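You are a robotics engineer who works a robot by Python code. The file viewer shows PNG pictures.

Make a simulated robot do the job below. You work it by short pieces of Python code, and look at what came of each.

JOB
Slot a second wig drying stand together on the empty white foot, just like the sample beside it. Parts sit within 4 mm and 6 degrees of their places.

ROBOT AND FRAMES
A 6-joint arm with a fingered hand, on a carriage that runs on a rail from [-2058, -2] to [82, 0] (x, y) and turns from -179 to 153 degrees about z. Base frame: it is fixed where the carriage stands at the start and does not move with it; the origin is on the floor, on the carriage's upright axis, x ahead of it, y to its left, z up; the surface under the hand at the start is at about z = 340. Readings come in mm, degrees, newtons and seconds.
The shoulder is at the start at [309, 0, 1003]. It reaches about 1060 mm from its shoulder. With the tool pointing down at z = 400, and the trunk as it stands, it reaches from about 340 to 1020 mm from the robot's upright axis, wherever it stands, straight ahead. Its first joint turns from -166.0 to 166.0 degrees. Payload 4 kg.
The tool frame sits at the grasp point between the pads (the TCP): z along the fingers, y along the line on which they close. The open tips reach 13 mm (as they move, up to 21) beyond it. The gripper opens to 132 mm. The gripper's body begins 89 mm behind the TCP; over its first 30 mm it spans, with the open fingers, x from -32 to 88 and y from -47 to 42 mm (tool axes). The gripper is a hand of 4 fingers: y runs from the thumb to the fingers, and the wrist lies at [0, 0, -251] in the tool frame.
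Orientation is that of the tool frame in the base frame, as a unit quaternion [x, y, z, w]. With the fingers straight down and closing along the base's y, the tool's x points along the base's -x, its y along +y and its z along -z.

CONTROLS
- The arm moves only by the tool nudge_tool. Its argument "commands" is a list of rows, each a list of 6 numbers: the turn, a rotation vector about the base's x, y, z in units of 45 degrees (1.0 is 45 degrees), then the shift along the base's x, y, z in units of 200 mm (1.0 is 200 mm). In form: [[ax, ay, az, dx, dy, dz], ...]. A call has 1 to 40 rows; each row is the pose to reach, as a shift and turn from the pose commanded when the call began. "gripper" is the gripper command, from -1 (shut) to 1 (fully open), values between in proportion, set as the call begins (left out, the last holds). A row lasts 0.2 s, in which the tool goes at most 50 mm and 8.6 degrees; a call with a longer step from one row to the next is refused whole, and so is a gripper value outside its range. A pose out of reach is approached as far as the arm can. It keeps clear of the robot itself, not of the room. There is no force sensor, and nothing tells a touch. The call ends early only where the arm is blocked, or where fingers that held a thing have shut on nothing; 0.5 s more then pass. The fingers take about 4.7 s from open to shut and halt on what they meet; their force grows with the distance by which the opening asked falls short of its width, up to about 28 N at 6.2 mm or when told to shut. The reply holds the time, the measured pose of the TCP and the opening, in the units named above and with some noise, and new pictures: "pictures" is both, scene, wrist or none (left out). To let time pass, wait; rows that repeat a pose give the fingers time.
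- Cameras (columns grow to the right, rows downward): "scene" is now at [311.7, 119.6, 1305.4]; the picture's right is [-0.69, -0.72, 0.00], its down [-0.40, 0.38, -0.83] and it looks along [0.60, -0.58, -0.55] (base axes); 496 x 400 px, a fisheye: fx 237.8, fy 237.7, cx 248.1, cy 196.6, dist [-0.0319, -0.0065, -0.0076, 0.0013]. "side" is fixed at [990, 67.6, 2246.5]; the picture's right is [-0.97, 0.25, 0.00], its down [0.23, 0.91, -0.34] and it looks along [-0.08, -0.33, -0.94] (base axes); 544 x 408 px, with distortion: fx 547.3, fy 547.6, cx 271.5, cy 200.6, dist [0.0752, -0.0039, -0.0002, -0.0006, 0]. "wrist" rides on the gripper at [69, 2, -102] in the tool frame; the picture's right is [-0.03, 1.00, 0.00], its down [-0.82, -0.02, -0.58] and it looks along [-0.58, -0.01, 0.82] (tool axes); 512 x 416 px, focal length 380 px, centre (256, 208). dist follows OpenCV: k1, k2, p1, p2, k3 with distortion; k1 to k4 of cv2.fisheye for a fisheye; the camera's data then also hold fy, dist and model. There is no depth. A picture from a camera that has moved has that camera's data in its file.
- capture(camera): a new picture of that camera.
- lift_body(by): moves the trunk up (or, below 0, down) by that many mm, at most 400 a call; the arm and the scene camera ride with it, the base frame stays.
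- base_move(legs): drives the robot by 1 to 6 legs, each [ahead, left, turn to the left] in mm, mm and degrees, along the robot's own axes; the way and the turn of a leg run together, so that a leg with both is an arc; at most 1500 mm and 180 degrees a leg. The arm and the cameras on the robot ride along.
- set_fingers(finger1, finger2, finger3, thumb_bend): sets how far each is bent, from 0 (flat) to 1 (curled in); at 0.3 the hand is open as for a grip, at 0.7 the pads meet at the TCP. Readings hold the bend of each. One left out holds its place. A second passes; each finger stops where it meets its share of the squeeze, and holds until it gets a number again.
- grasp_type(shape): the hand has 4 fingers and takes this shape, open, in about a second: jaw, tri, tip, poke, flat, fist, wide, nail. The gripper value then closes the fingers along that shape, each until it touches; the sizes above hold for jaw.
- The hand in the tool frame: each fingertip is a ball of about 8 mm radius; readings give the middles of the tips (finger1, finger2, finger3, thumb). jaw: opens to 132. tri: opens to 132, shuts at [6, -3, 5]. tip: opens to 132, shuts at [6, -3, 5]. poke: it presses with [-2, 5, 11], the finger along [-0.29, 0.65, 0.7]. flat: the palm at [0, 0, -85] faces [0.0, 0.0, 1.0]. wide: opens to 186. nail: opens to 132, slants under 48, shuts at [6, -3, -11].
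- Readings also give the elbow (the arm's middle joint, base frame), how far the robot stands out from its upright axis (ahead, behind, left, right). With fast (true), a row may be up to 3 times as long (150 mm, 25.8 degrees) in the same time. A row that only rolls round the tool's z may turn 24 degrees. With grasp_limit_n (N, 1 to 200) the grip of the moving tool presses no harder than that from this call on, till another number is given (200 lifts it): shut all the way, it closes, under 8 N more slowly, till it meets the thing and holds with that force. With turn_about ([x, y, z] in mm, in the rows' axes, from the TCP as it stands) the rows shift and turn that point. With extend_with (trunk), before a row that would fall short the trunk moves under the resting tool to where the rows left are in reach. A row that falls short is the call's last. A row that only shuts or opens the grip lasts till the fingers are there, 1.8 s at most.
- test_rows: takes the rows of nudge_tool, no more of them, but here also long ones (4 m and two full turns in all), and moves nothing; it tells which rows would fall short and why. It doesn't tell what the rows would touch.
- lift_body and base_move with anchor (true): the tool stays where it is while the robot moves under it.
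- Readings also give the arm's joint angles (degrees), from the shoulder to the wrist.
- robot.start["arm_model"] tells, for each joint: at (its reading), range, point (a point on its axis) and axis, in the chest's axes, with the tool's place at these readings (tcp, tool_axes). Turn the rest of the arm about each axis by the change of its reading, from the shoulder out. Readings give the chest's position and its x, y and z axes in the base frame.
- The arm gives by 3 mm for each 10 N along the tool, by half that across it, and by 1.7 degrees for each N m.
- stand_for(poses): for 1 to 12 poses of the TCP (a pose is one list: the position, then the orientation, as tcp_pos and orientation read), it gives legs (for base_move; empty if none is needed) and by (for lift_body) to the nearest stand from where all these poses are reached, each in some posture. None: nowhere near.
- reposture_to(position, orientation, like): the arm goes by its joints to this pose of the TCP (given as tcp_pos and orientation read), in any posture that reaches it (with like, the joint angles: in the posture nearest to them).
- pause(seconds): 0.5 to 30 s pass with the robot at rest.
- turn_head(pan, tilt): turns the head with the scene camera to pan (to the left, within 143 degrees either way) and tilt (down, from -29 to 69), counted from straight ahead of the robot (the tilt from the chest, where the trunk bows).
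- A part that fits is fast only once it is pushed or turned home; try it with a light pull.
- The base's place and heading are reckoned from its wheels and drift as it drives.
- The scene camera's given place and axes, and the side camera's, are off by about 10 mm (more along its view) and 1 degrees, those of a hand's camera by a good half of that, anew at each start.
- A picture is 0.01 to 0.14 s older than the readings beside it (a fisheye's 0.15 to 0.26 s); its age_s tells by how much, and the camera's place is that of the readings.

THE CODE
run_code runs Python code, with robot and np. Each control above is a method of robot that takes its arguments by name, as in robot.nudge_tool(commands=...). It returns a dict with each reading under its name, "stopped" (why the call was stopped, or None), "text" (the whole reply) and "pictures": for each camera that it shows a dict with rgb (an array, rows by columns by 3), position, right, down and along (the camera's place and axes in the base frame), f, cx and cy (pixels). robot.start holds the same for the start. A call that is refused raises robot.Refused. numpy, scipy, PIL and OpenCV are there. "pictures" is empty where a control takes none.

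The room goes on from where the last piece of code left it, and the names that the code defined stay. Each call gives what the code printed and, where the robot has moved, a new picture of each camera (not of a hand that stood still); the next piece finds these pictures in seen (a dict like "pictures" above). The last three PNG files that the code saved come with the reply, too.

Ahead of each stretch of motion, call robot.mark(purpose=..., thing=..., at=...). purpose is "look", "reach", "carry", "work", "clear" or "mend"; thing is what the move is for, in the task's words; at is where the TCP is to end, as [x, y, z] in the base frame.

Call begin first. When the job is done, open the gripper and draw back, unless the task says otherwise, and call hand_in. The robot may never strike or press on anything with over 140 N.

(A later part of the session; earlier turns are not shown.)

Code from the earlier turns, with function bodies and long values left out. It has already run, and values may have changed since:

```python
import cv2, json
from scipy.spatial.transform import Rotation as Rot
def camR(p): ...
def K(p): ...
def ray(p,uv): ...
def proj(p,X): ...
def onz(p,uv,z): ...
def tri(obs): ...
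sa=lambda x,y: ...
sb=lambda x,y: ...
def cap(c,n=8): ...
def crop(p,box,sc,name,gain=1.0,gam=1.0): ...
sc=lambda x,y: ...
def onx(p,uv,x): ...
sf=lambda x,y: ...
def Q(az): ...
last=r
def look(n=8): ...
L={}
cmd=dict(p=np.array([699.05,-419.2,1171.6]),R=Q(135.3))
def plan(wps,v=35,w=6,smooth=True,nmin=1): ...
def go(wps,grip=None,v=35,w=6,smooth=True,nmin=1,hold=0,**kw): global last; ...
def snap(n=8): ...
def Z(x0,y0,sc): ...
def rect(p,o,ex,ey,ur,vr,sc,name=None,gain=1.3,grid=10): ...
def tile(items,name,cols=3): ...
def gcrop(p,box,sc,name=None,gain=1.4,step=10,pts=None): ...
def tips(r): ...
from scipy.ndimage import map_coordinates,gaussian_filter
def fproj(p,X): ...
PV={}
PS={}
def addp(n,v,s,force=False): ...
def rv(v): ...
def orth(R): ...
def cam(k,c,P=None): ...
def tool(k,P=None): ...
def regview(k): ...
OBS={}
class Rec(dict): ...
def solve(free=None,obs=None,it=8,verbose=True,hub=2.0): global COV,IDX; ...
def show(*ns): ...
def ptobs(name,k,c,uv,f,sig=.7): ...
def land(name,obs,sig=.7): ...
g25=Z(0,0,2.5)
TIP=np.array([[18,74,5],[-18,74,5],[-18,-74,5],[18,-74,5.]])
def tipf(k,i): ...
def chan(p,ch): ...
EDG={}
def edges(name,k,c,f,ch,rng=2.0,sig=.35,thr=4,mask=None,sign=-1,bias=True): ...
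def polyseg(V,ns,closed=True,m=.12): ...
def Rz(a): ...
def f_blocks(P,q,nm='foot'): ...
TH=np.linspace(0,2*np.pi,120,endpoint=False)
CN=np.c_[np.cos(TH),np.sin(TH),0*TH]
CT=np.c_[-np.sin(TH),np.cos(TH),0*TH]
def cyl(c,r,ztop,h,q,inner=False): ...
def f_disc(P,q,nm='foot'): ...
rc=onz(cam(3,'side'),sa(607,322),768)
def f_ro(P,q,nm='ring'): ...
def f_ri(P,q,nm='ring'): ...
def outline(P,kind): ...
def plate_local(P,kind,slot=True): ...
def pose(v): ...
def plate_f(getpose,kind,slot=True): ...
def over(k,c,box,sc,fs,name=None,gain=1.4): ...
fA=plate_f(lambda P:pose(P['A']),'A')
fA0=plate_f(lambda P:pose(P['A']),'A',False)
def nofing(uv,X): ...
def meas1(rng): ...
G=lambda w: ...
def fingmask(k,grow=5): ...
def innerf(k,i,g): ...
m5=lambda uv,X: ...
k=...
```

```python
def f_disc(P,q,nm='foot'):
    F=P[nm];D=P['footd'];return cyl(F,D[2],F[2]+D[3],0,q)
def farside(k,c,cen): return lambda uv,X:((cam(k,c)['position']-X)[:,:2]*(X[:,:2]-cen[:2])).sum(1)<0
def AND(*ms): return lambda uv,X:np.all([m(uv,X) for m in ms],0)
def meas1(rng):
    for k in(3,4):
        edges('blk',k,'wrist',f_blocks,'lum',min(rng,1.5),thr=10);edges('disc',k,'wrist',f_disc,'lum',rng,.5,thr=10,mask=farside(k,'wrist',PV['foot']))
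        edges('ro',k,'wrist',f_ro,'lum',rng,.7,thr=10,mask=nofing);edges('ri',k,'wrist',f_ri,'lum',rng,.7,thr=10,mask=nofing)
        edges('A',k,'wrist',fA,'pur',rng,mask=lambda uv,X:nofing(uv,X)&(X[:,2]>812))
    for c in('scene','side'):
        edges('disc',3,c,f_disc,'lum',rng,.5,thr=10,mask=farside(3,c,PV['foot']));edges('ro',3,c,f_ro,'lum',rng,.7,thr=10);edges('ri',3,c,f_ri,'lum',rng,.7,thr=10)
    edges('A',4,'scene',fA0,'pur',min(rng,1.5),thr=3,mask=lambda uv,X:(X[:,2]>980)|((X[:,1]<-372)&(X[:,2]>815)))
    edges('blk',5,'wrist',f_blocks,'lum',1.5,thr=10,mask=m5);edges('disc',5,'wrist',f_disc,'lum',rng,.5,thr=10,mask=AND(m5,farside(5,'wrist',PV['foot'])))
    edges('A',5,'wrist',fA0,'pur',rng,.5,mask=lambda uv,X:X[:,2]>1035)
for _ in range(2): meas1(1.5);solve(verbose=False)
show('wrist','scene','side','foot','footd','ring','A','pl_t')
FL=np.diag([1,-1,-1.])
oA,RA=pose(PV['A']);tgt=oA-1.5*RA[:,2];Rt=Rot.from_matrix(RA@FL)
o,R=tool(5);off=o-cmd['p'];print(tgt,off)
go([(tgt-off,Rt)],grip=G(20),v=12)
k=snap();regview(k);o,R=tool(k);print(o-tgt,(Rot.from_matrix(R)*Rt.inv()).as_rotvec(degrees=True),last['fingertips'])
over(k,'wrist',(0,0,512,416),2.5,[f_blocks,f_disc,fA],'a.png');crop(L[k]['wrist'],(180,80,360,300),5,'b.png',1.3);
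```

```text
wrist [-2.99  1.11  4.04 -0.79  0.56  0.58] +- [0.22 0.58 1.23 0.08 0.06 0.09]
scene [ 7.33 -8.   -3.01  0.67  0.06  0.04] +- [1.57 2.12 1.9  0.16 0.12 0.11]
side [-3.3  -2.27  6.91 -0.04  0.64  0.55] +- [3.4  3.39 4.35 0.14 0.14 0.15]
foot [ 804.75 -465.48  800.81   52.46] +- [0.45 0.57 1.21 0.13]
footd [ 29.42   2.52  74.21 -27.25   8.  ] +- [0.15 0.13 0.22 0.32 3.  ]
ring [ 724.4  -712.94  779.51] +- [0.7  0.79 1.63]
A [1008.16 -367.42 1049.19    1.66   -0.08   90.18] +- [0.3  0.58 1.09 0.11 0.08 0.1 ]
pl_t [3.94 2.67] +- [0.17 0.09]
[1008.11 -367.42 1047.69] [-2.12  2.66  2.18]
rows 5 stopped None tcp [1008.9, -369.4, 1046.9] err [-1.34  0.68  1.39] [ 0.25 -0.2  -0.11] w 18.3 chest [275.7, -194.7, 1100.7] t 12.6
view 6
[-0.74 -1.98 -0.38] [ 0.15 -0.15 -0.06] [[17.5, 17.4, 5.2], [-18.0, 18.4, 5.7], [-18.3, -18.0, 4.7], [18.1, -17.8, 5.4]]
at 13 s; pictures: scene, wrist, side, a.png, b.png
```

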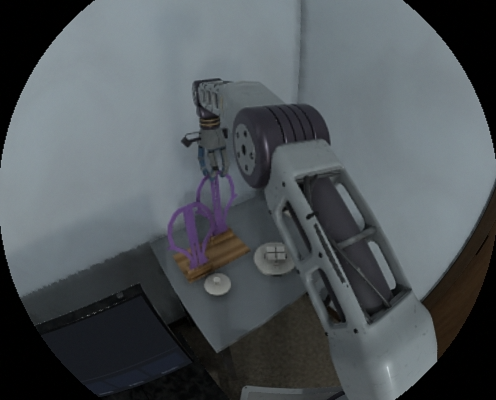

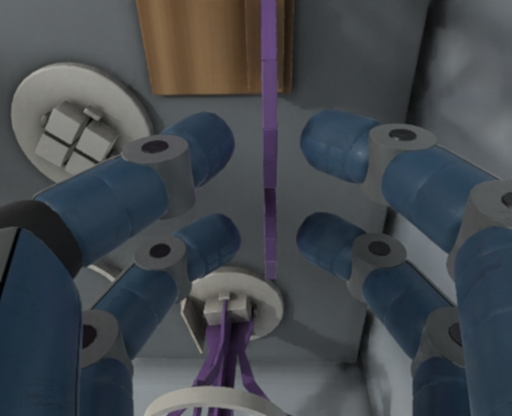

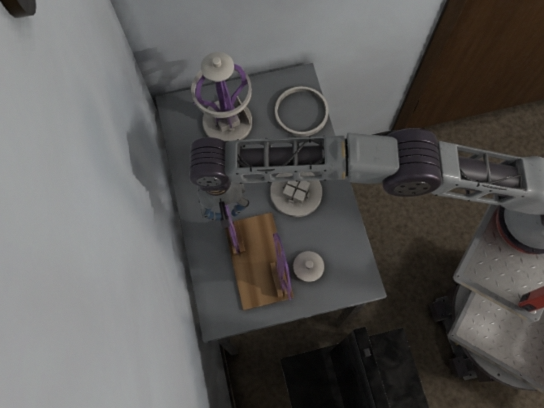

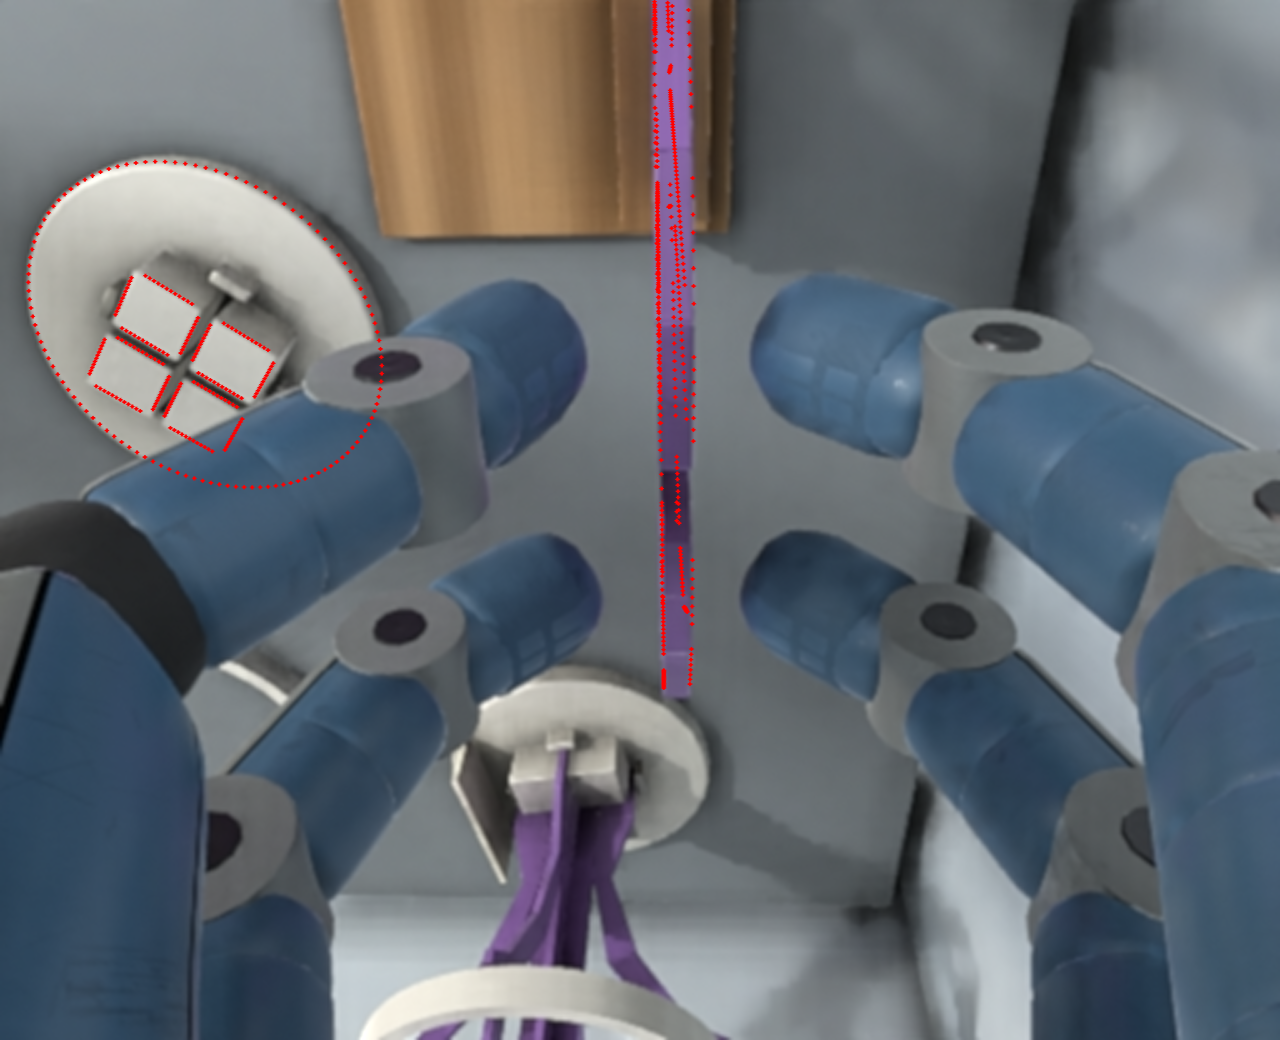

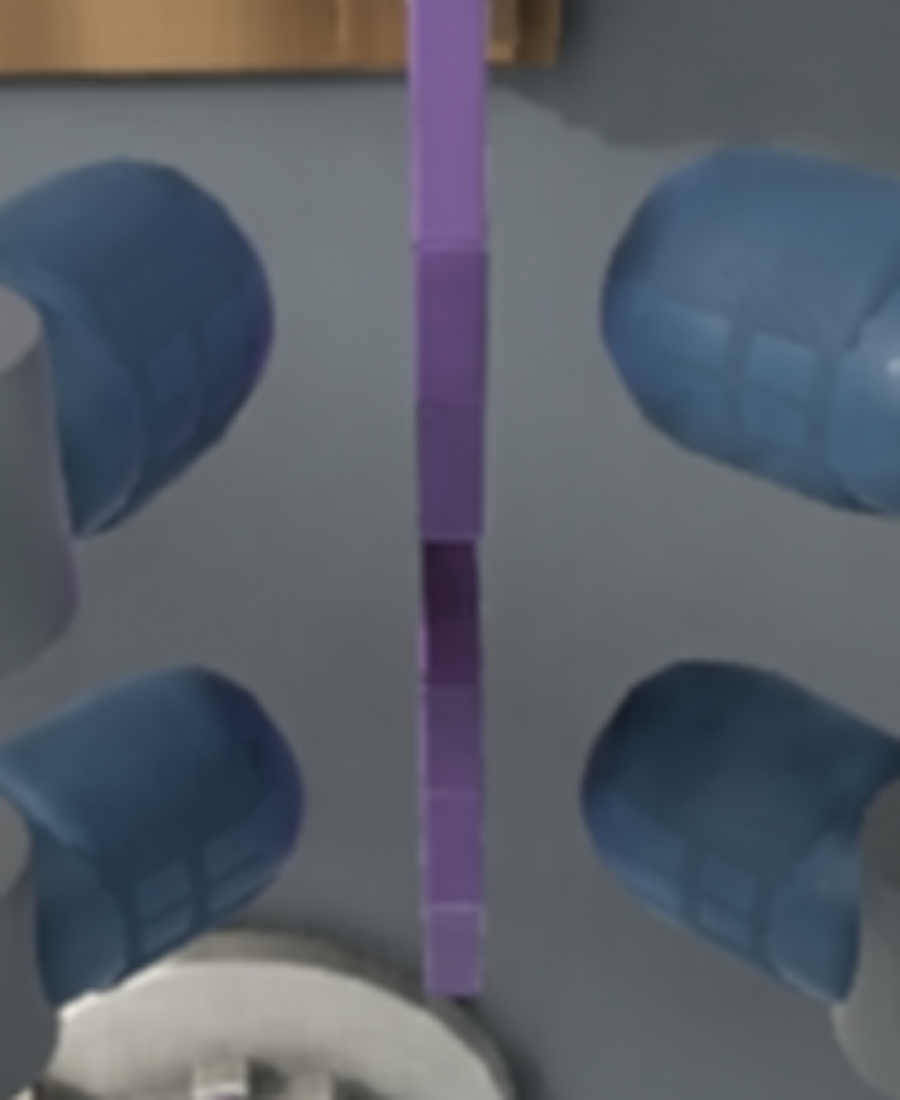

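```python
addp('mouth',[6.5],1)
def corners(P,getpose,sel):
    o,R=getpose(P);p=P['pl_out'];m=P['mouth'][0]
    C={'n61':(p[3],p[4]),'n40':(p[1],p[2]),'n22':(p[0],0),'n6':(m,0),'f6':(-m,0),'f22':(-p[0],0),'f40':(-p[1],p[2]),'f61':(-p[3],p[4])}
    return o+np.array([C[s_] for s_ in sel])@R[:,[0,2]].T
def vobs(name,k,getpose,d,sig=.5):
    sel=list(d);v=np.array([d[s_] for s_ in sel]);OBS[f'{name}v@wrist{k}']=lambda P:(fproj(cam(k,'wrist',P),corners(P,getpose,sel))[:,1]-v)/sig
gA=lambda P:pose(P['A'])
vobs('A',6,gA,dict(n61=59.8,n40=128.6,n22=160,n6=187.6,f6=216.6,f22=238.2,f40=260.6,f61=278.6))
vobs('A',5,gA,dict(n61=42.8,n40=94.4,n22=120,n6=142.2,f6=166,f22=184,f40=203.4,f61=222.6))
m6=lambda uv,X:(uv[:,1]<175-(uv[:,0]-60)*.45*(uv[:,0]>60)-12*(uv[:,0]>115))
for _ in range(2):
    edges('blk',6,'wrist',f_blocks,'lum',1.5,thr=10,mask=m6);edges('disc',6,'wrist',f_disc,'lum',1.5,.5,thr=10,mask=AND(m6,farside(6,'wrist',PV['foot'])))
    edges('A',6,'wrist',fA0,'pur',1.5,.5,thr=8,mask=lambda uv,X:X[:,2]>1000)
    ptobs('bc1',6,'wrist',g25(381,236),lambda P:P['bc1'])
    solve(verbose=False)
show('wrist','foot','footd','A','pl_t','pl_out','mouth','n_wrist_5','n_wrist_6');print(OBS['Av@wrist6'](PV),OBS['Av@wrist5'](PV))
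o,R=tool(6);oA,RA=pose(PV['A']);print('tips in plate frame',(o+np.array(last['fingertips'])@R.T-oA)@RA)
```

```text
wrist [-2.9   1.21  4.58 -0.81  0.6   0.59] +- [0.21 0.57 1.2  0.07 0.05 0.08]
foot [ 804.64 -465.7   800.93   52.44] +- [0.39 0.53 1.13 0.11]
footd [ 29.28   2.64  74.03 -27.19   8.  ] +- [0.13 0.11 0.19 0.25 3.  ]
A [1008.12 -367.7  1048.93    1.62   -0.04   90.17] +- [0.24 0.53 1.05 0.1  0.07 0.09]
pl_t [3.91 2.7 ] +- [0.17 0.08]
pl_out [  14.31   37.85   -5.46   60.99  -36.22   71.48  -74.05 -114.04   83.08 -119.22   65.1  -128.99   39.69 -162.95   23.68 -208.26   33.74 -242.09] +- [0.12 0.35 0.35 0.26 0.45 0.16 0.6  0.41 0.26 0.64 0.7  0.9  0.45 0.93 0.22 0.84 0.91 2.88]
mouth [5.29] +- [0.1]
n_wrist_5 [-0.07 -0.44  0.22  0.01  0.   -0.02] +- [0.17 0.19 0.21 0.02 0.02 0.03]
n_wrist_6 [-0.01  0.26 -0.25  0.01 -0.01  0.02] +- [0.18 0.19 0.21 0.02 0.02 0.03]
[-197.81 -118.06    0.07   -0.76   -0.86    0.89   36.19  -22.4 ] [-146.78  -86.7     0.7     0.31    0.64    2.63   38.06   -0.05]
tips in plate frame [[ 16.08 -16.71  -6.99]
 [-19.42 -17.7   -7.61]
 [-19.71  18.71  -6.68]
 [ 16.69  18.49  -7.26]]
at 13 s; pictures: none, as the robot has not moved
```

```python
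def corners(P,getpose,sel):
    o,R=getpose(P);p=P['pl_out'];m=P['mouth'][0];sp=P['pl_in'][0]
    C={'61':(p[3],p[4]),'40':(p[1],p[2]),'22':(p[0],0),'14':(sp,0),'6':(m,0)}
    return o+np.array([np.array(C[s_[1:]])*[1 if s_[0]=='n' else -1,1] for s_ in sel])@R[:,[0,2]].T
PV['pl_out'][:3]=[23,40,-8]
vobs('A',6,gA,dict(n40=59.8,n22=128.6,n14=160,n6=187.6,f6=216.6,f14=238.2,f22=260.6,f40=278.6))
vobs('A',5,gA,dict(n40=42.8,n22=94.4,n14=120,n6=142.2,f6=166,f14=184,f22=203.4,f40=222.6))
for _ in range(2): meas1(1.5);solve(verbose=False)
show('wrist','foot','footd','A','pl_t','pl_out','pl_in','mouth','n_wrist_5','n_wrist_6');print(OBS['Av@wrist6'](PV),OBS['Av@wrist5'](PV))
o,R=tool(6);oA,RA=pose(PV['A']);print('tips in plate frame',(o+np.array(last['fingertips'])@R.T-oA)@RA)
```

```text
wrist [-2.89  1.16  4.96 -0.78  0.59  0.62] +- [0.21 0.57 1.19 0.07 0.05 0.08]
foot [ 804.88 -465.95  801.14   52.47] +- [0.38 0.53 1.13 0.11]
footd [ 29.22   2.67  73.92 -27.14   8.  ] +- [0.13 0.11 0.19 0.25 3.  ]
A [1008.07 -367.71 1048.87    1.61    0.01   90.17] +- [0.24 0.53 1.05 0.1  0.07 0.09]
pl_t [4.05 2.57] +- [0.17 0.07]
pl_out [  23.72   39.76   -7.92   61.06  -36.15   71.56  -74.1  -113.67   83.15 -119.19   65.13 -128.98   39.77 -162.89   23.87 -208.01   33.98 -242.  ] +- [0.13 0.16 0.16 0.26 0.44 0.16 0.6  0.4  0.26 0.62 0.7  0.89 0.45 0.91 0.21 0.83 0.9  2.88]
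pl_in [  13.97  -11.35   31.71  -17.17   51.06  -42.5    59.52  -76.05   58.24 -116.92   24.29 -161.48 -212.56] +- [0.08 0.31 0.35 0.37 0.26 0.53 0.18 0.83 0.2  0.55 0.35 0.82 1.42]
mouth [5.27] +- [0.1]
n_wrist_5 [-0.08 -0.52  0.18  0.02 -0.   -0.03] +- [0.17 0.18 0.21 0.02 0.02 0.03]
n_wrist_6 [-0.01  0.31 -0.33  0.   -0.    0.02] +- [0.18 0.19 0.2  0.02 0.02 0.03]
[-0.96  0.2   2.2  -0.45 -0.58 -0.21 -0.15 -1.21] [ 0.46  1.24  1.33 -0.49 -0.16  0.68  0.5  -0.43]
tips in plate frame [[ 16.15 -16.75  -7.  ]
 [-19.35 -17.74  -7.65]
 [-19.64  18.66  -6.71]
 [ 16.76  18.45  -7.26]]
at 13 s; pictures: none, as the robot has not moved
```

```python
go([(cmd['p']+[.7,1.2,.5],None)],grip=-1,nmin=2,hold=3)
print(last['fingertips'],last['bend'])
k=snap();regview(k);print(tool(k)[0])
crop(L[k]['wrist'],(180,80,360,300),5,'b.png',1.3);
```

```text
rows 5 stopped None tcp [1010.9, -368.5, 1045.6] err [-0.04  0.38 -0.41] [ 0.17 -0.28  0.14] w 0.2 chest [275.8, -194.7, 1100.7] t 14.7
[[18.1, 7.5, 5.8], [-18.1, 8.4, 5.3], [-17.7, -5.3, 4.2], [18.4, -4.4, 4.6]] [0.7, 0.7, 0.71, 0.7]
view 7
[1009.53 -367.74 1044.7 ]
at 15 s; pictures: scene, wrist, side, b.png
```

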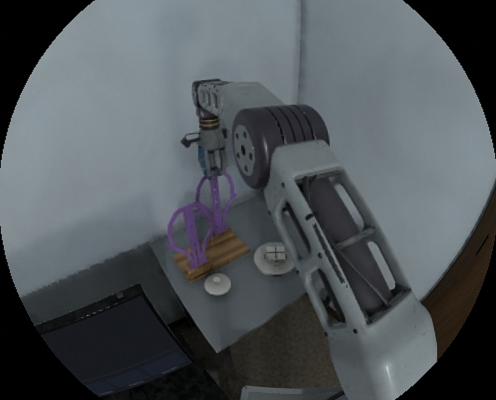

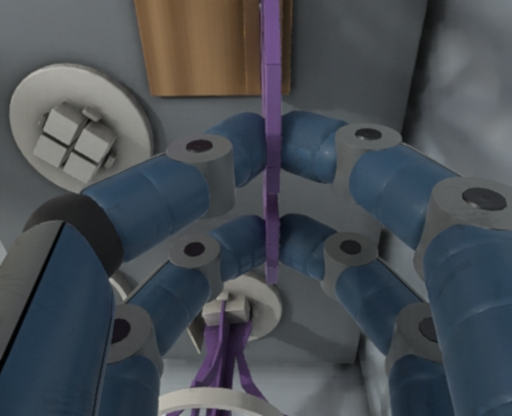

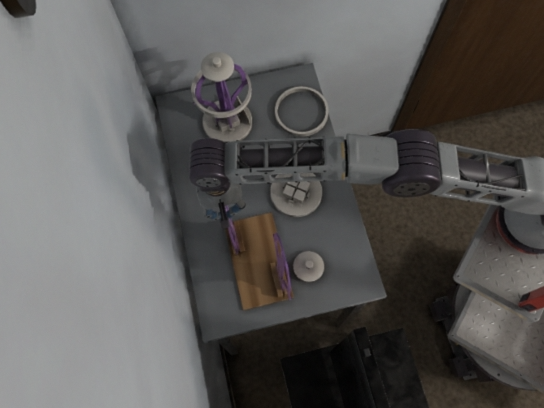

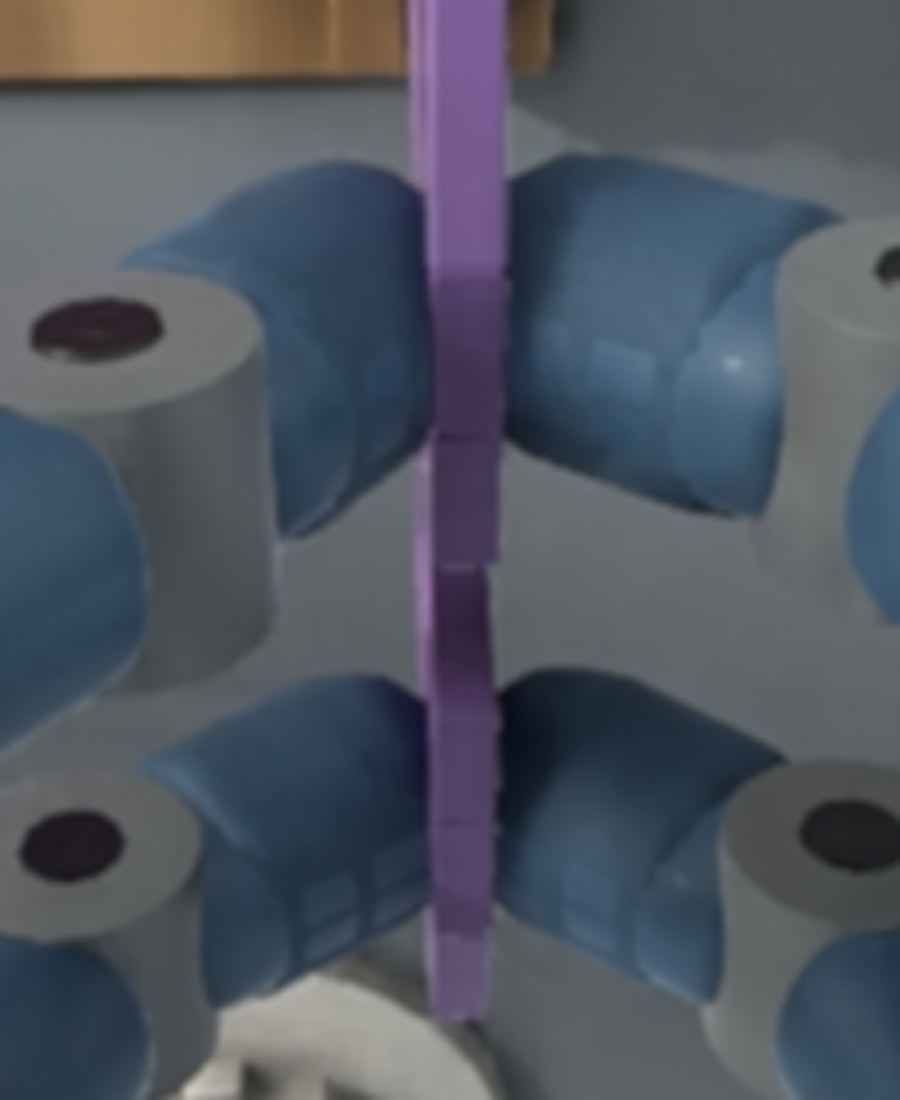

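```python
robot.mark(purpose='carry',thing='purple plate with the top slot, to the white foot',at=[805,-466,1050])
p=cmd['p']
go([(p+[1,0,40],None),(p+[-2,-6,72],Q(91))],v=15)
print(last['fingertips'],last['bend'])
k=snap();regview(k);print(tool(k)[0]-cmd['p'])
def held(k,nm):
    def g(P):
        o,R=tool(k,P);v=P[nm];return o+R@v[:3],R@rv(v[3:])@FL
    return g
addp('hA8',[0,1.5,-4.3,0,0,0],[3,3,3,3,3,3])
f8=plate_f(held(8,'hA8'),'A',False)
tile([over(k,'scene',(170,135,260,260),7,[f8]),crop(L[k]['scene'],(170,135,260,260),7,None,1.5)],'a.png',2)
crop(L[k]['wrist'],(180,0,360,300),4,'b.png',1.3);
```

```text
rows 7 stopped None tcp [1007.2, -374.6, 1118.1] err [-1.74  0.28  0.09] [-0.08  0.24 -0.35] w 0.2 chest [275.8, -194.7, 1100.7] t 16.7
[[18.1, 7.5, 5.8], [-18.1, 8.4, 5.3], [-17.2, -6.8, 4.1], [18.2, -5.2, 4.8]] [0.7, 0.7, 0.71, 0.7]
view 8
[-1.07 -0.33 -2.32]
at 17 s; pictures: scene, wrist, side, a.png, b.png
```

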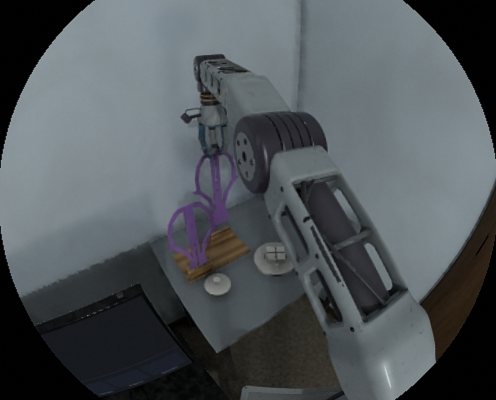

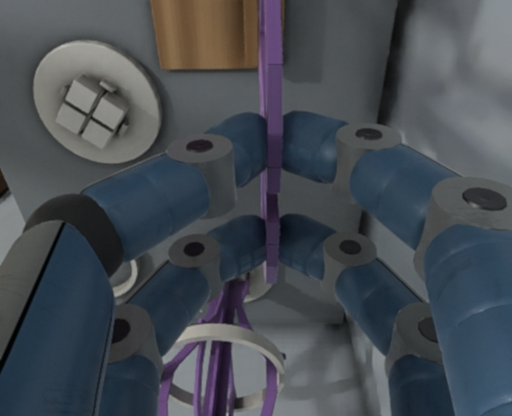

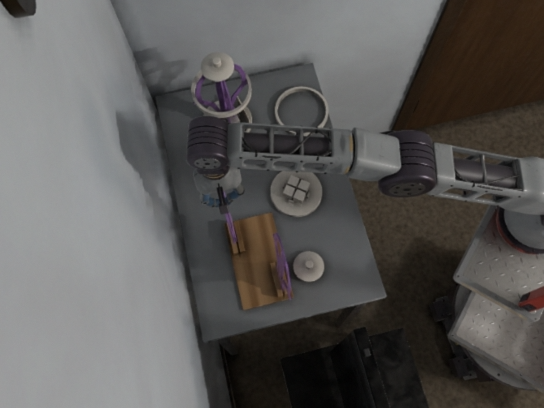

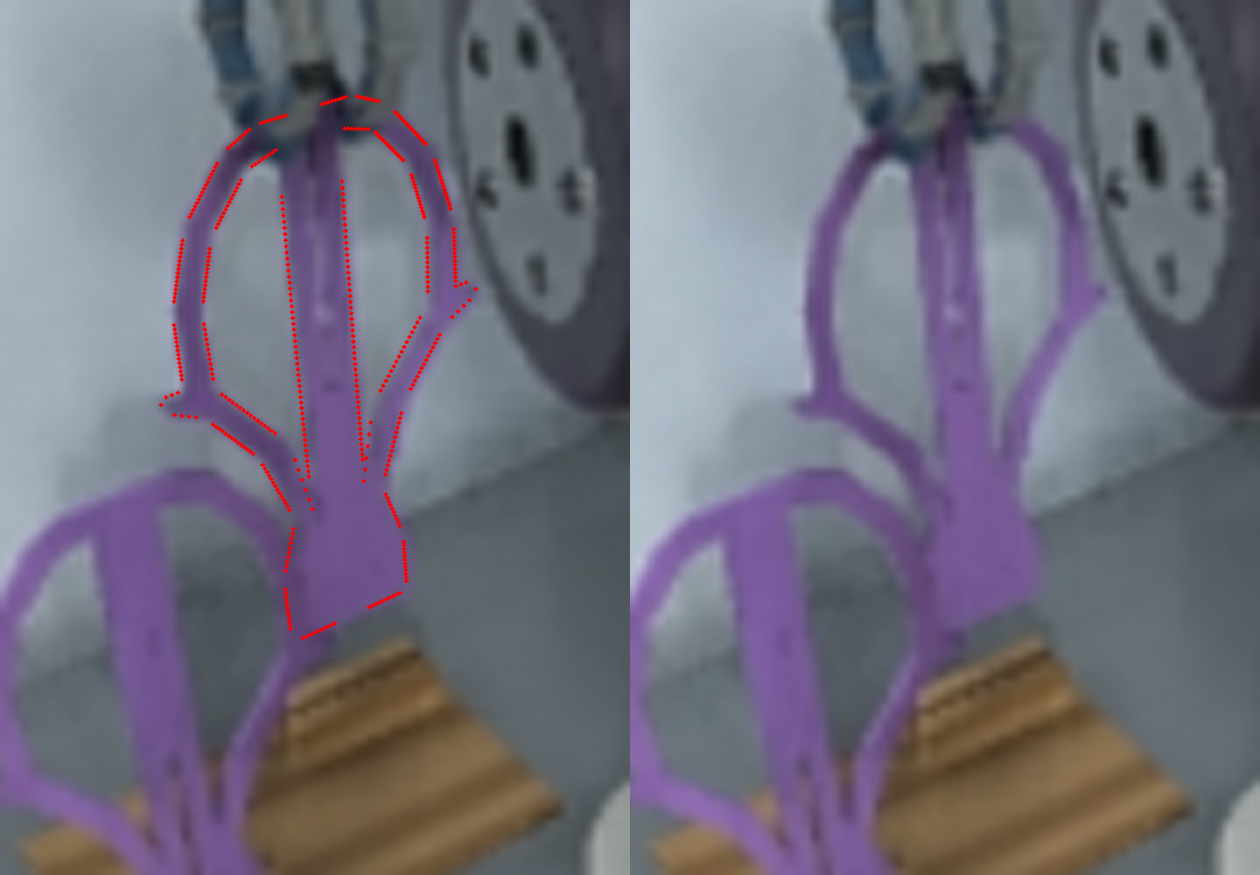

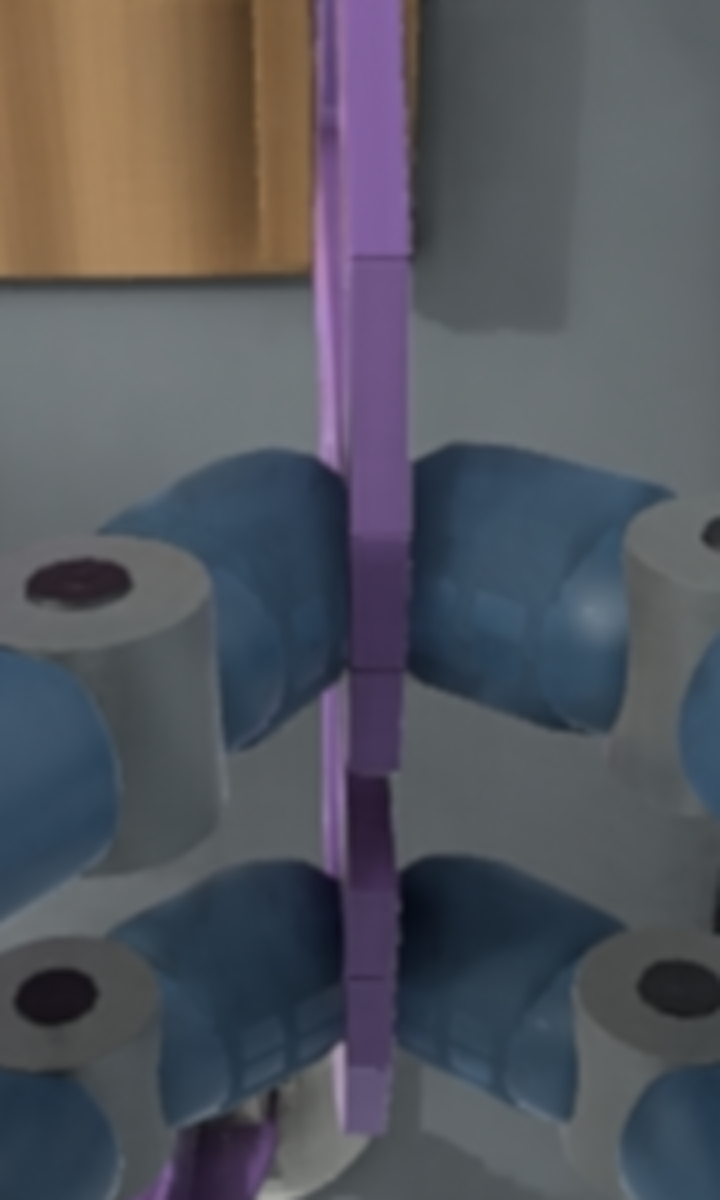

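```python
def sil(P,q,getpose,rows,kind='A'):
    o,R=getpose(P);O=outline(P,kind)[0];O=np.vstack([O,(O*[-1,1])[::-1]]);X=o+O@R[:,[0,2]].T;t=P['pl_t'][0]/2
    a=np.vstack([fproj(q,X+R[:,1]*t),fproj(q,X-R[:,1]*t)]);n=len(O);b=np.vstack([np.roll(a[:n],-1,0),np.roll(a[n:],-1,0)])
    s_=(rows[:,None]-a[:,1])/(b[:,1]-a[:,1]+1e-12);u=a[:,0]+s_*(b[:,0]-a[:,0]);ok=(s_>=0)&(s_<=1)
    return np.where(ok,u,1e3).min(1),np.where(ok,u,-1e3).max(1)
def rowedge(p,v,side,u0=235,u1=305):
    f=p['f32'][v-1:v+2].mean(0);pu=(f[:,0]+f[:,2])/2-f[:,1];ii=np.where(pu[u0:u1]>17)[0]+u0
    if len(ii)<3: return np.nan
    e=ii[0] if side<0 else ii[-1]
    out=f[e+3*side];ins=f[e-side]
    d=ins-out;xs=np.arange(e-2,e+3);xs=xs[xs!=e-2*side];al=np.clip((f[xs]-out)@d/(d@d),-.1,1.1)
    e1=(e-1.5*side)+side*al.sum()
    al=np.clip((pu[xs]-pu[e+3*side])/(max(pu[e-side],pu[e-2*side])-pu[e+3*side]),-.1,1.1);e2=(e-1.5*side)+side*al.sum()
    return e2
SIL={}
def silobs(name,k,getpose,rl,rr,sig=.4):
    p=L[k]['wrist'];rl=np.array(rl);rr=np.array(rr)
    ul=np.array([rowedge(p,v,-1) for v in rl]);ur=np.array([rowedge(p,v,1) for v in rr])
    rl,ul,rr,ur=rl[~np.isnan(ul)],ul[~np.isnan(ul)],rr[~np.isnan(ur)],ur[~np.isnan(ur)];rows=np.r_[rl,rr].astype(float);n=len(rl)
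    SIL[name,k]=(rl,ul,rr,ur)
    def o(P):
        a,b=sil(P,cam(k,'wrist',P),getpose,rows);return np.clip(np.r_[a[:n]-ul,b[n:]-ur],-30,30)/sig
    OBS[f'{name}sil@wrist{k}']=o
g8=held(8,'hA8')
RL=list(range(2,108,3))+list(range(182,210,3));RR=list(range(2,108,3))+list(range(172,190,3))+list(range(255,280,3))
silobs('hA',8,g8,RL,RR);vobs('hA',8,g8,dict(n40=63.8,n22=133.8,n14=166.7,n6=192.6,f6=222,f14=244,f22=266.3,f40=283))
m8=lambda uv,X:(uv[:,1]<157)
for rng in(2,1.5):
    edges('blk',8,'wrist',f_blocks,'lum',1.5,thr=10,mask=m8);edges('disc',8,'wrist',f_disc,'lum',1.5,.5,thr=10,mask=AND(m8,farside(8,'wrist',PV['foot'])))
    edges('hA',8,'scene',f8,'pur',rng,thr=3,mask=lambda uv,X:(X[:,2]<1095)&((X[:,1]<-365)|(X[:,2]>900)))
    solve(verbose=False)
show('wrist','scene','foot','hA8','pl_t','pl_H','pl_out','n_wrist_8');print(OBS['hAsil@wrist8'](PV),OBS['hAv@wrist8'](PV))
print(SIL['hA',8][1])
o,R=g8(PV);rect(cam(8,'scene'),o,R[:,0],R[:,2],(-100,100),(-300,10),3.5,'a.png');
```

```text
wrist [-2.82  1.3   5.41 -0.76  0.62  0.68] +- [0.21 0.55 1.12 0.06 0.05 0.08]
scene [ 7.17 -7.66 -1.18  0.65  0.02  0.13] +- [1.45 1.97 1.72 0.15 0.11 0.09]
foot [ 805.11 -466.62  800.77   52.52] +- [0.36 0.5  1.07 0.1 ]
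hA8 [ 0.56  1.32 -4.05  1.04 -0.19  1.19] +- [0.51 0.16 1.02 0.06 0.11 0.09]
pl_t [3.79 2.58] +- [0.13 0.07]
pl_H [277.91] +- [1.09]
pl_out [  23.69   39.67   -7.9    61.01  -36.     71.52  -74.05 -113.58   83.04 -119.37   65.04 -129.2    39.75 -163.02   23.84 -208.04   33.65 -241.07] +- [0.11 0.15 0.14 0.26 0.43 0.15 0.58 0.36 0.25 0.58 0.68 0.84 0.44 0.87 0.2  0.75 0.61 2.04]
n_wrist_8 [-0.63  0.04  0.45 -0.    0.08 -0.02] +- [0.19 0.19 0.21 0.03 0.02 0.03]
[ 0.42  0.25  0.1   0.1  -1.04  0.04  0.08  0.03 -1.03 -1.01 -0.95 -0.07 -0.37 -0.36 -0.36  0.08  0.44  0.41  0.4   0.47  1.36  1.42  1.52  1.41
  0.43  0.42  0.45  0.12 -0.15 -0.27 -0.13 -0.22 -0.29 -0.23  0.02  0.26  0.16  0.11 -0.01 -0.19 -0.61 -0.68 -0.71 -0.8  -0.4  -0.41 -0.3  -0.35
 -0.29 -0.09  0.04  0.22  0.33  0.14  0.05  0.1  -0.71 -0.67 -0.64 -0.63 -0.48 -0.48 -0.51 -0.46 -0.24 -0.07  0.05  0.07  0.13  0.2   0.1   0.26
  0.33  0.37  0.33  0.25  0.21  0.22  0.12  0.07  0.04  0.04  0.58  0.4  -0.05 -0.13  1.54  1.57 -0.36 -0.51 -0.6  -0.8   1.42  0.5  16.37] [-0.45  0.15 -0.34  0.49  0.05 -0.46 -0.12  0.38]
[258.29 258.36 258.41 258.41 258.86 258.42 258.4  258.42 258.84 258.83 258.8  258.44 258.56 258.56 258.55 258.37 258.22 258.23 258.24 258.2  257.84
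 257.81 257.77 257.81 258.24 258.34 258.41 258.64 259.19 259.28 259.27 259.34 259.41 259.43 259.37 259.31 260.03 260.06 260.11 260.19 260.37 260.4
 260.42 260.46 260.31 260.32]
at 17 s; pictures: a.png
```

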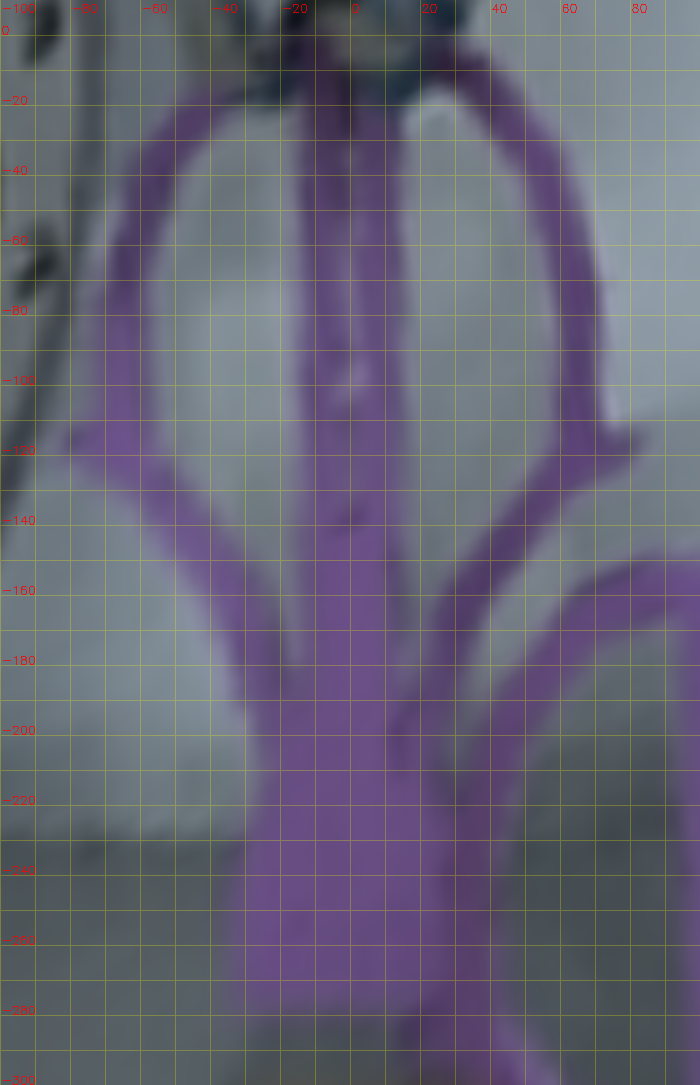

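```python
NS=np.array([.6,.6,.6,.07,.07,.07])
def regview(k): addp(f'n_wrist_{k}',np.zeros(6),NS)
for n in PS:
    if n.startswith('n_wrist'): PS[n]=NS.copy()
RR=RR[:-1];silobs('hA',8,g8,RL,RR);solve(verbose=False)
show('wrist','scene','foot','footd','hA8','pl_H',*[n for n in IDX if n.startswith('n_wrist')])
def tool_for(op,Rp,h):
    R=Rp@FL@rv(h[3:]).T;return np.array(op)-R@h[:3],Rot.from_matrix(R)
F=PV['foot'];H=PV['pl_H'][0]
tp,tR=tool_for([F[0],F[1],F[2]+H+9],Rz(F[3]+90),PV['hA8']);print(tp)
go([([955,-435,1120],Q(101)),([860,-464,1116],Q(130)),(tp+[0,0,10],tR),(tp,tR)],v=25,w=5)
k=snap();regview(k);print(tool(k)[0]-cmd['p'])
addp('hA9',PV['hA8'],[.3,.3,.3,1,.2,.3]);g9=held(9,'hA9');f9=plate_f(g9,'A',False)
tile([over(k,'scene',(240,160,315,285),7,[f9,f_blocks]),crop(L[k]['scene'],(240,160,315,285),7,None,1.5)],'a.png',2)
tile([over(k,'wrist',(200,0,340,130),5,[f_blocks,f_disc]),crop(L[k]['wrist'],(200,0,340,130),5,None,1.3)],'b.png',2);
tile([over(k,'side',(260,110,340,225),7,[f9,f_blocks]),crop(L[k]['side'],(260,110,340,225),7,None,1.5)],'c.png',2)
```

```text
wrist [-2.86  1.11  4.41 -0.77  0.62  0.67] +- [0.25 0.56 1.19 0.08 0.08 0.12]
scene [ 6.82 -7.71 -2.54  0.64  0.03  0.12] +- [1.78 2.03 1.99 0.15 0.14 0.11]
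foot [ 804.86 -465.93  801.24   52.52] +- [0.53 0.69 1.28 0.14]
footd [ 29.19   2.71  73.95 -27.14   8.  ] +- [0.13 0.1  0.22 0.25 3.  ]
hA8 [ 1.32  1.32 -4.76  1.04 -0.21  1.2 ] +- [0.61 0.17 1.08 0.07 0.12 0.14]
pl_H [278.09] +- [1.21]
n_wrist_3 [ 0.17 -0.1   0.27  0.05 -0.06 -0.01] +- [0.52 0.51 0.43 0.05 0.06 0.05]
n_wrist_4 [ 0.33  0.6   0.08 -0.05  0.02  0.02] +- [0.39 0.36 0.34 0.04 0.05 0.04]
n_wrist_5 [ 0.07 -0.71 -0.25  0.02 -0.03 -0.05] +- [0.35 0.35 0.4  0.05 0.05 0.05]
n_wrist_6 [ 0.13  0.23 -0.68  0.03 -0.01  0.07] +- [0.35 0.36 0.38 0.05 0.05 0.05]
n_wrist_8 [-0.7   0.02  0.56  0.    0.08 -0.01] +- [0.41 0.39 0.4  0.05 0.05 0.06]
[ 805.18 -467.69 1083.54]
rows 16 stopped None tcp [803.6, -469.9, 1083.2] err [-1.58 -2.21 -0.34] [-0.12  0.07 -0.2 ] w 0.2 chest [275.7, -194.7, 1100.7] t 20.3
view 9
[-1.48 -1.81 -0.06]
at 20 s; pictures: scene, wrist, side, a.png, b.png, c.png
```

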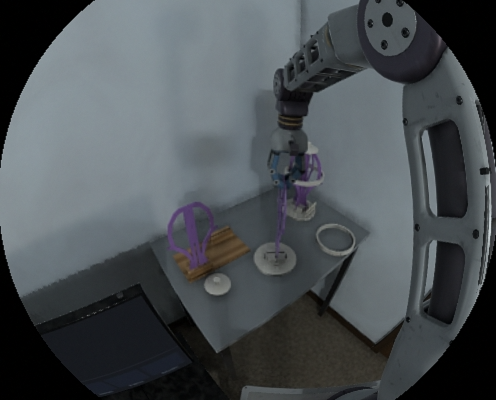

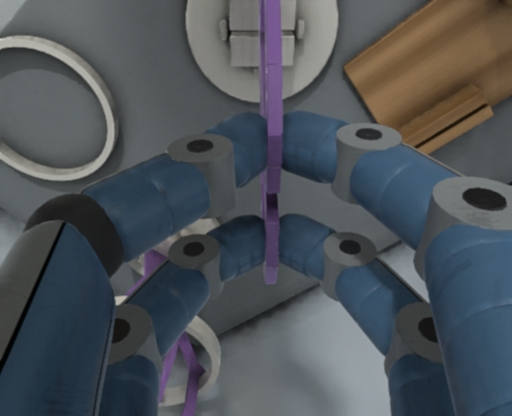

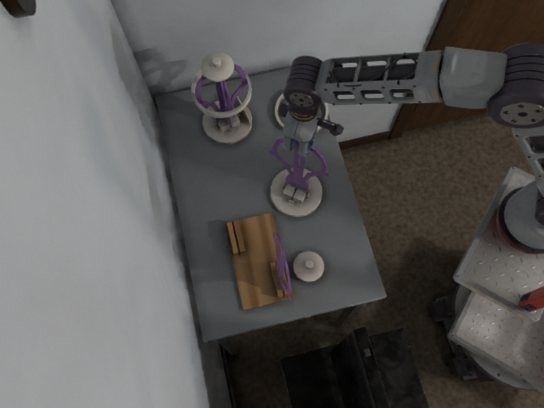

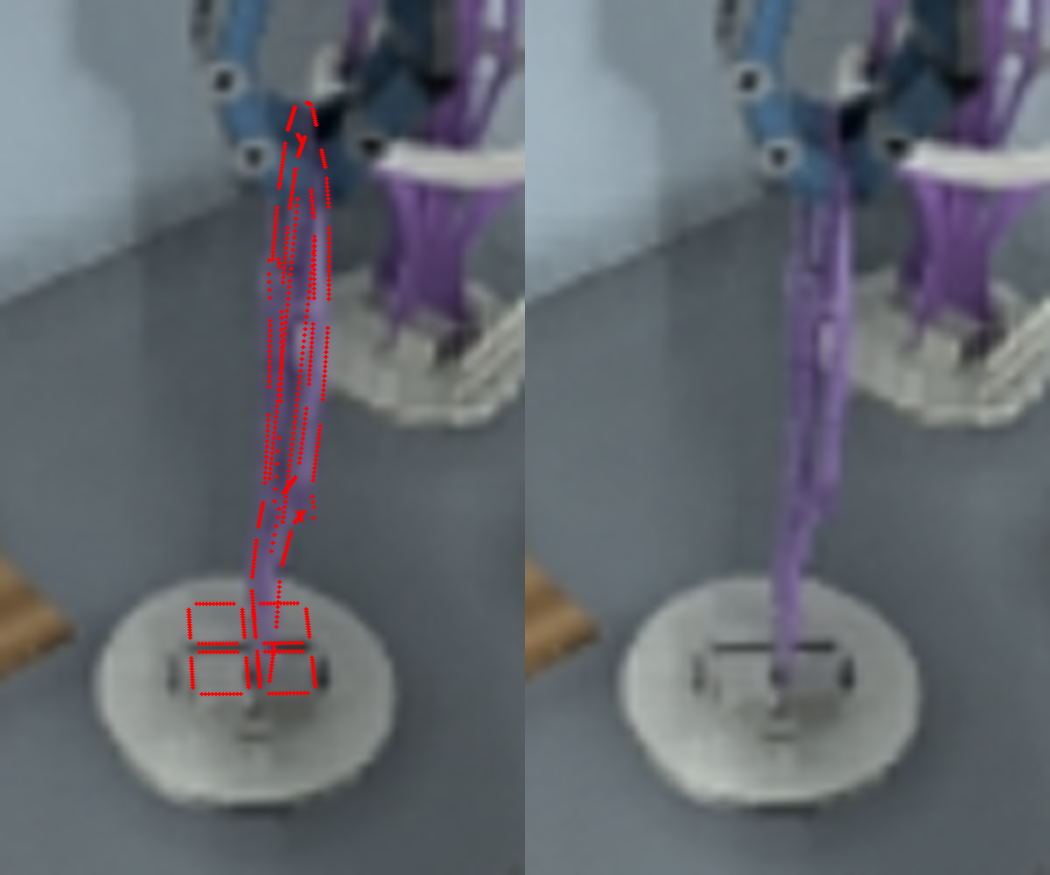

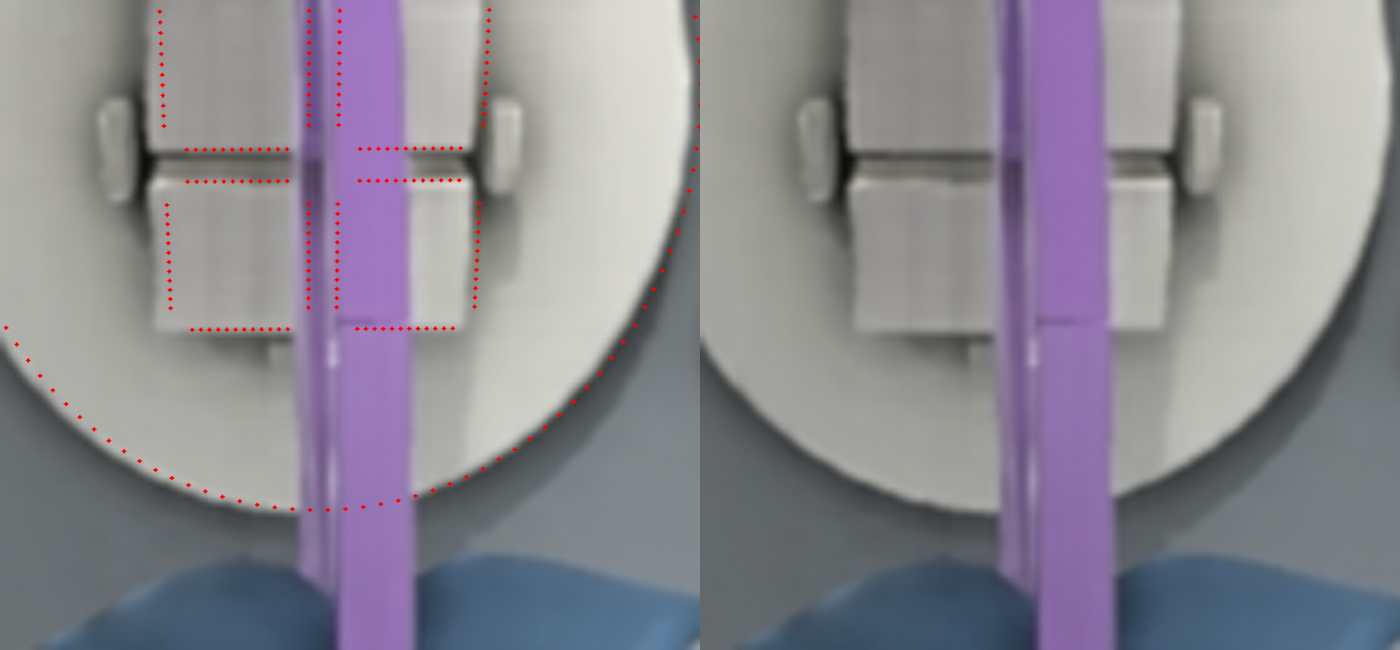

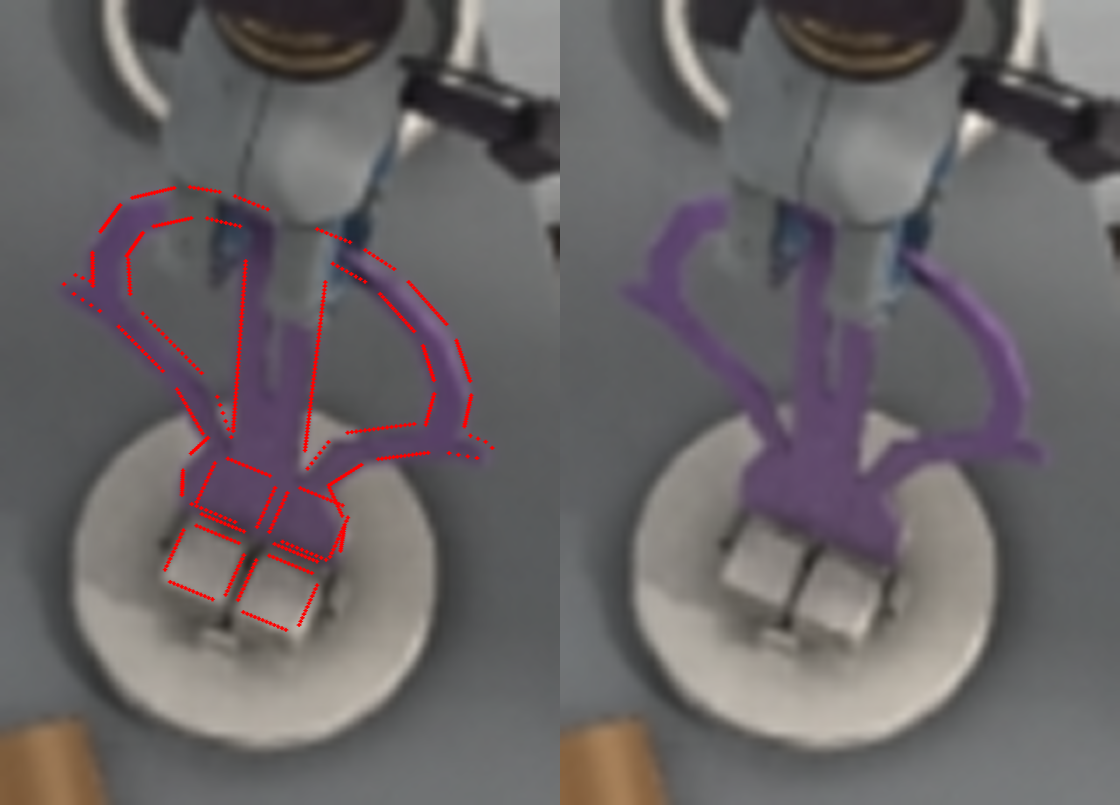

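```python
NS=np.array([1.,1,1,.15,.15,.15])
for n in PS:
    if n.startswith('n_wrist'): PS[n]=NS.copy()
b1=PV['bc1'];b2=PV['bc2'];print(b1,b2)
addp('board',[b1[0],b1[1],b1[2],0,b2[0]-b1[0],b2[1]-b1[1],8],[10,10,10,3,10,10,3])
def f_board(P,q):
    B=P['board'];p,t,n=polyseg([(0,0),(B[4],0),(B[4],B[5]),(0,B[5])],[30,40,30,40],m=.04);R=Rz(B[3])[:,:2];X=p@R.T+B[:3];N=n@R.T
    X[:,2]-=B[6]*(((q['position']-X)*N).sum(1)>0);return X,t@R.T,N
mb=lambda uv,X:(X[:,0]<975)&(X[:,1]<-310)
g9=held(9,'hA9');addp('hA9',PV['hA8'],3,True)
def link(a,b,s_): OBS[f'link{a}{b}']=lambda P:(P[a]-P[b])/np.array(s_)
link('hA9','hA8',[.1,.1,.1,.5,.1,.2])
silobs('hA',9,g9,RL,RR);print(SIL['hA',9][1]-SIL['hA',8][1],SIL['hA',9][3]-SIL['hA',8][3])
notpl=lambda uv,X:(uv[:,0]<254)|(uv[:,0]>287)
up=lambda v:(lambda uv,X:uv[:,1]<v)
PV['n_wrist_9'][:3]=[1.3,1.7,0]
def meas_hold(k,f,rng):
    edges('blk',k,'wrist',f_blocks,'lum',rng,thr=6,mask=notpl,sign=0,bias=False);edges('disc',k,'wrist',f_disc,'lum',rng,.5,thr=10,mask=AND(notpl,up(104),farside(k,'wrist',PV['foot'])))
    for nm,ff in(('ro',f_ro),('ri',f_ri)): edges(nm,k,'wrist',ff,'lum',rng,.7,thr=10,mask=AND(up(175),fingmask(k)))
    edges('board',k,'wrist',f_board,'wood',rng,.5,thr=8,mask=AND(mb,up(112)))
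    zt=tool(k)[0][2]
    edges('h',k,'side',f,'pur',min(rng,1.5),thr=4,mask=lambda uv,X:(X[:,2]<zt-100)&(X[:,2]>805))
for rng in(2,1.5,1.5):
    meas_hold(9,f9,rng)
    for k in(3,4,5,6,8): edges('board',k,'wrist',f_board,'wood',rng,.5,thr=8,mask=mb)
    for c in('side','scene'): edges('board',3,c,f_board,'wood',1.5,.5,thr=6,mask=lambda uv,X:mb(uv,X)|((X[:,1]>-290)&(X[:,0]>940)))
    solve(verbose=False)
print({o:round(float(np.sqrt(np.mean(OBS[o](PV)**2))),1) for o in OBS if '9' in o or 'board' in o})
show('wrist','scene','side','foot','footd','board','hA8','hA9','pl_H','pl_t',*[n for n in IDX if n.startswith('n_wrist')])
def rel(g):
    o,R=g(PV);F=PV['foot'];RF=Rz(F[3]+90);b=o-R[:,2]*PV['pl_H'][0]
    print('top',(o-F[:3])@RF,'bottom',(b-F[:3])@RF,'rot',Rot.from_matrix(RF.T@R).as_rotvec(degrees=True))
rel(g9)
for k in(3,4,5,6,8,9):
    o,R=tool(k);print(k,o-L[k]['cmd']['p'],o-L[k]['r']['tcp_pos'],(Rot.from_matrix(R)*L[k]['cmd']['R'].inv()).as_rotvec(degrees=True))
```

```text
[ 887.82 -420.81  773.55] [1024.94 -173.1   764.57]
Traceback (most recent call last):
  File "code24", line 14, in <module>
    silobs('hA',9,g9,RL,RR);print(SIL['hA',9][1]-SIL['hA',8][1],SIL['hA',9][3]-SIL['hA',8][3])
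                                                                ~~~~~~~~~~~~~~^~~~~~~~~~~~~~~
ValueError: operands could not be broadcast together with shapes (50,) (48,)
at 20 s; pictures: none, as the robot has not moved
```

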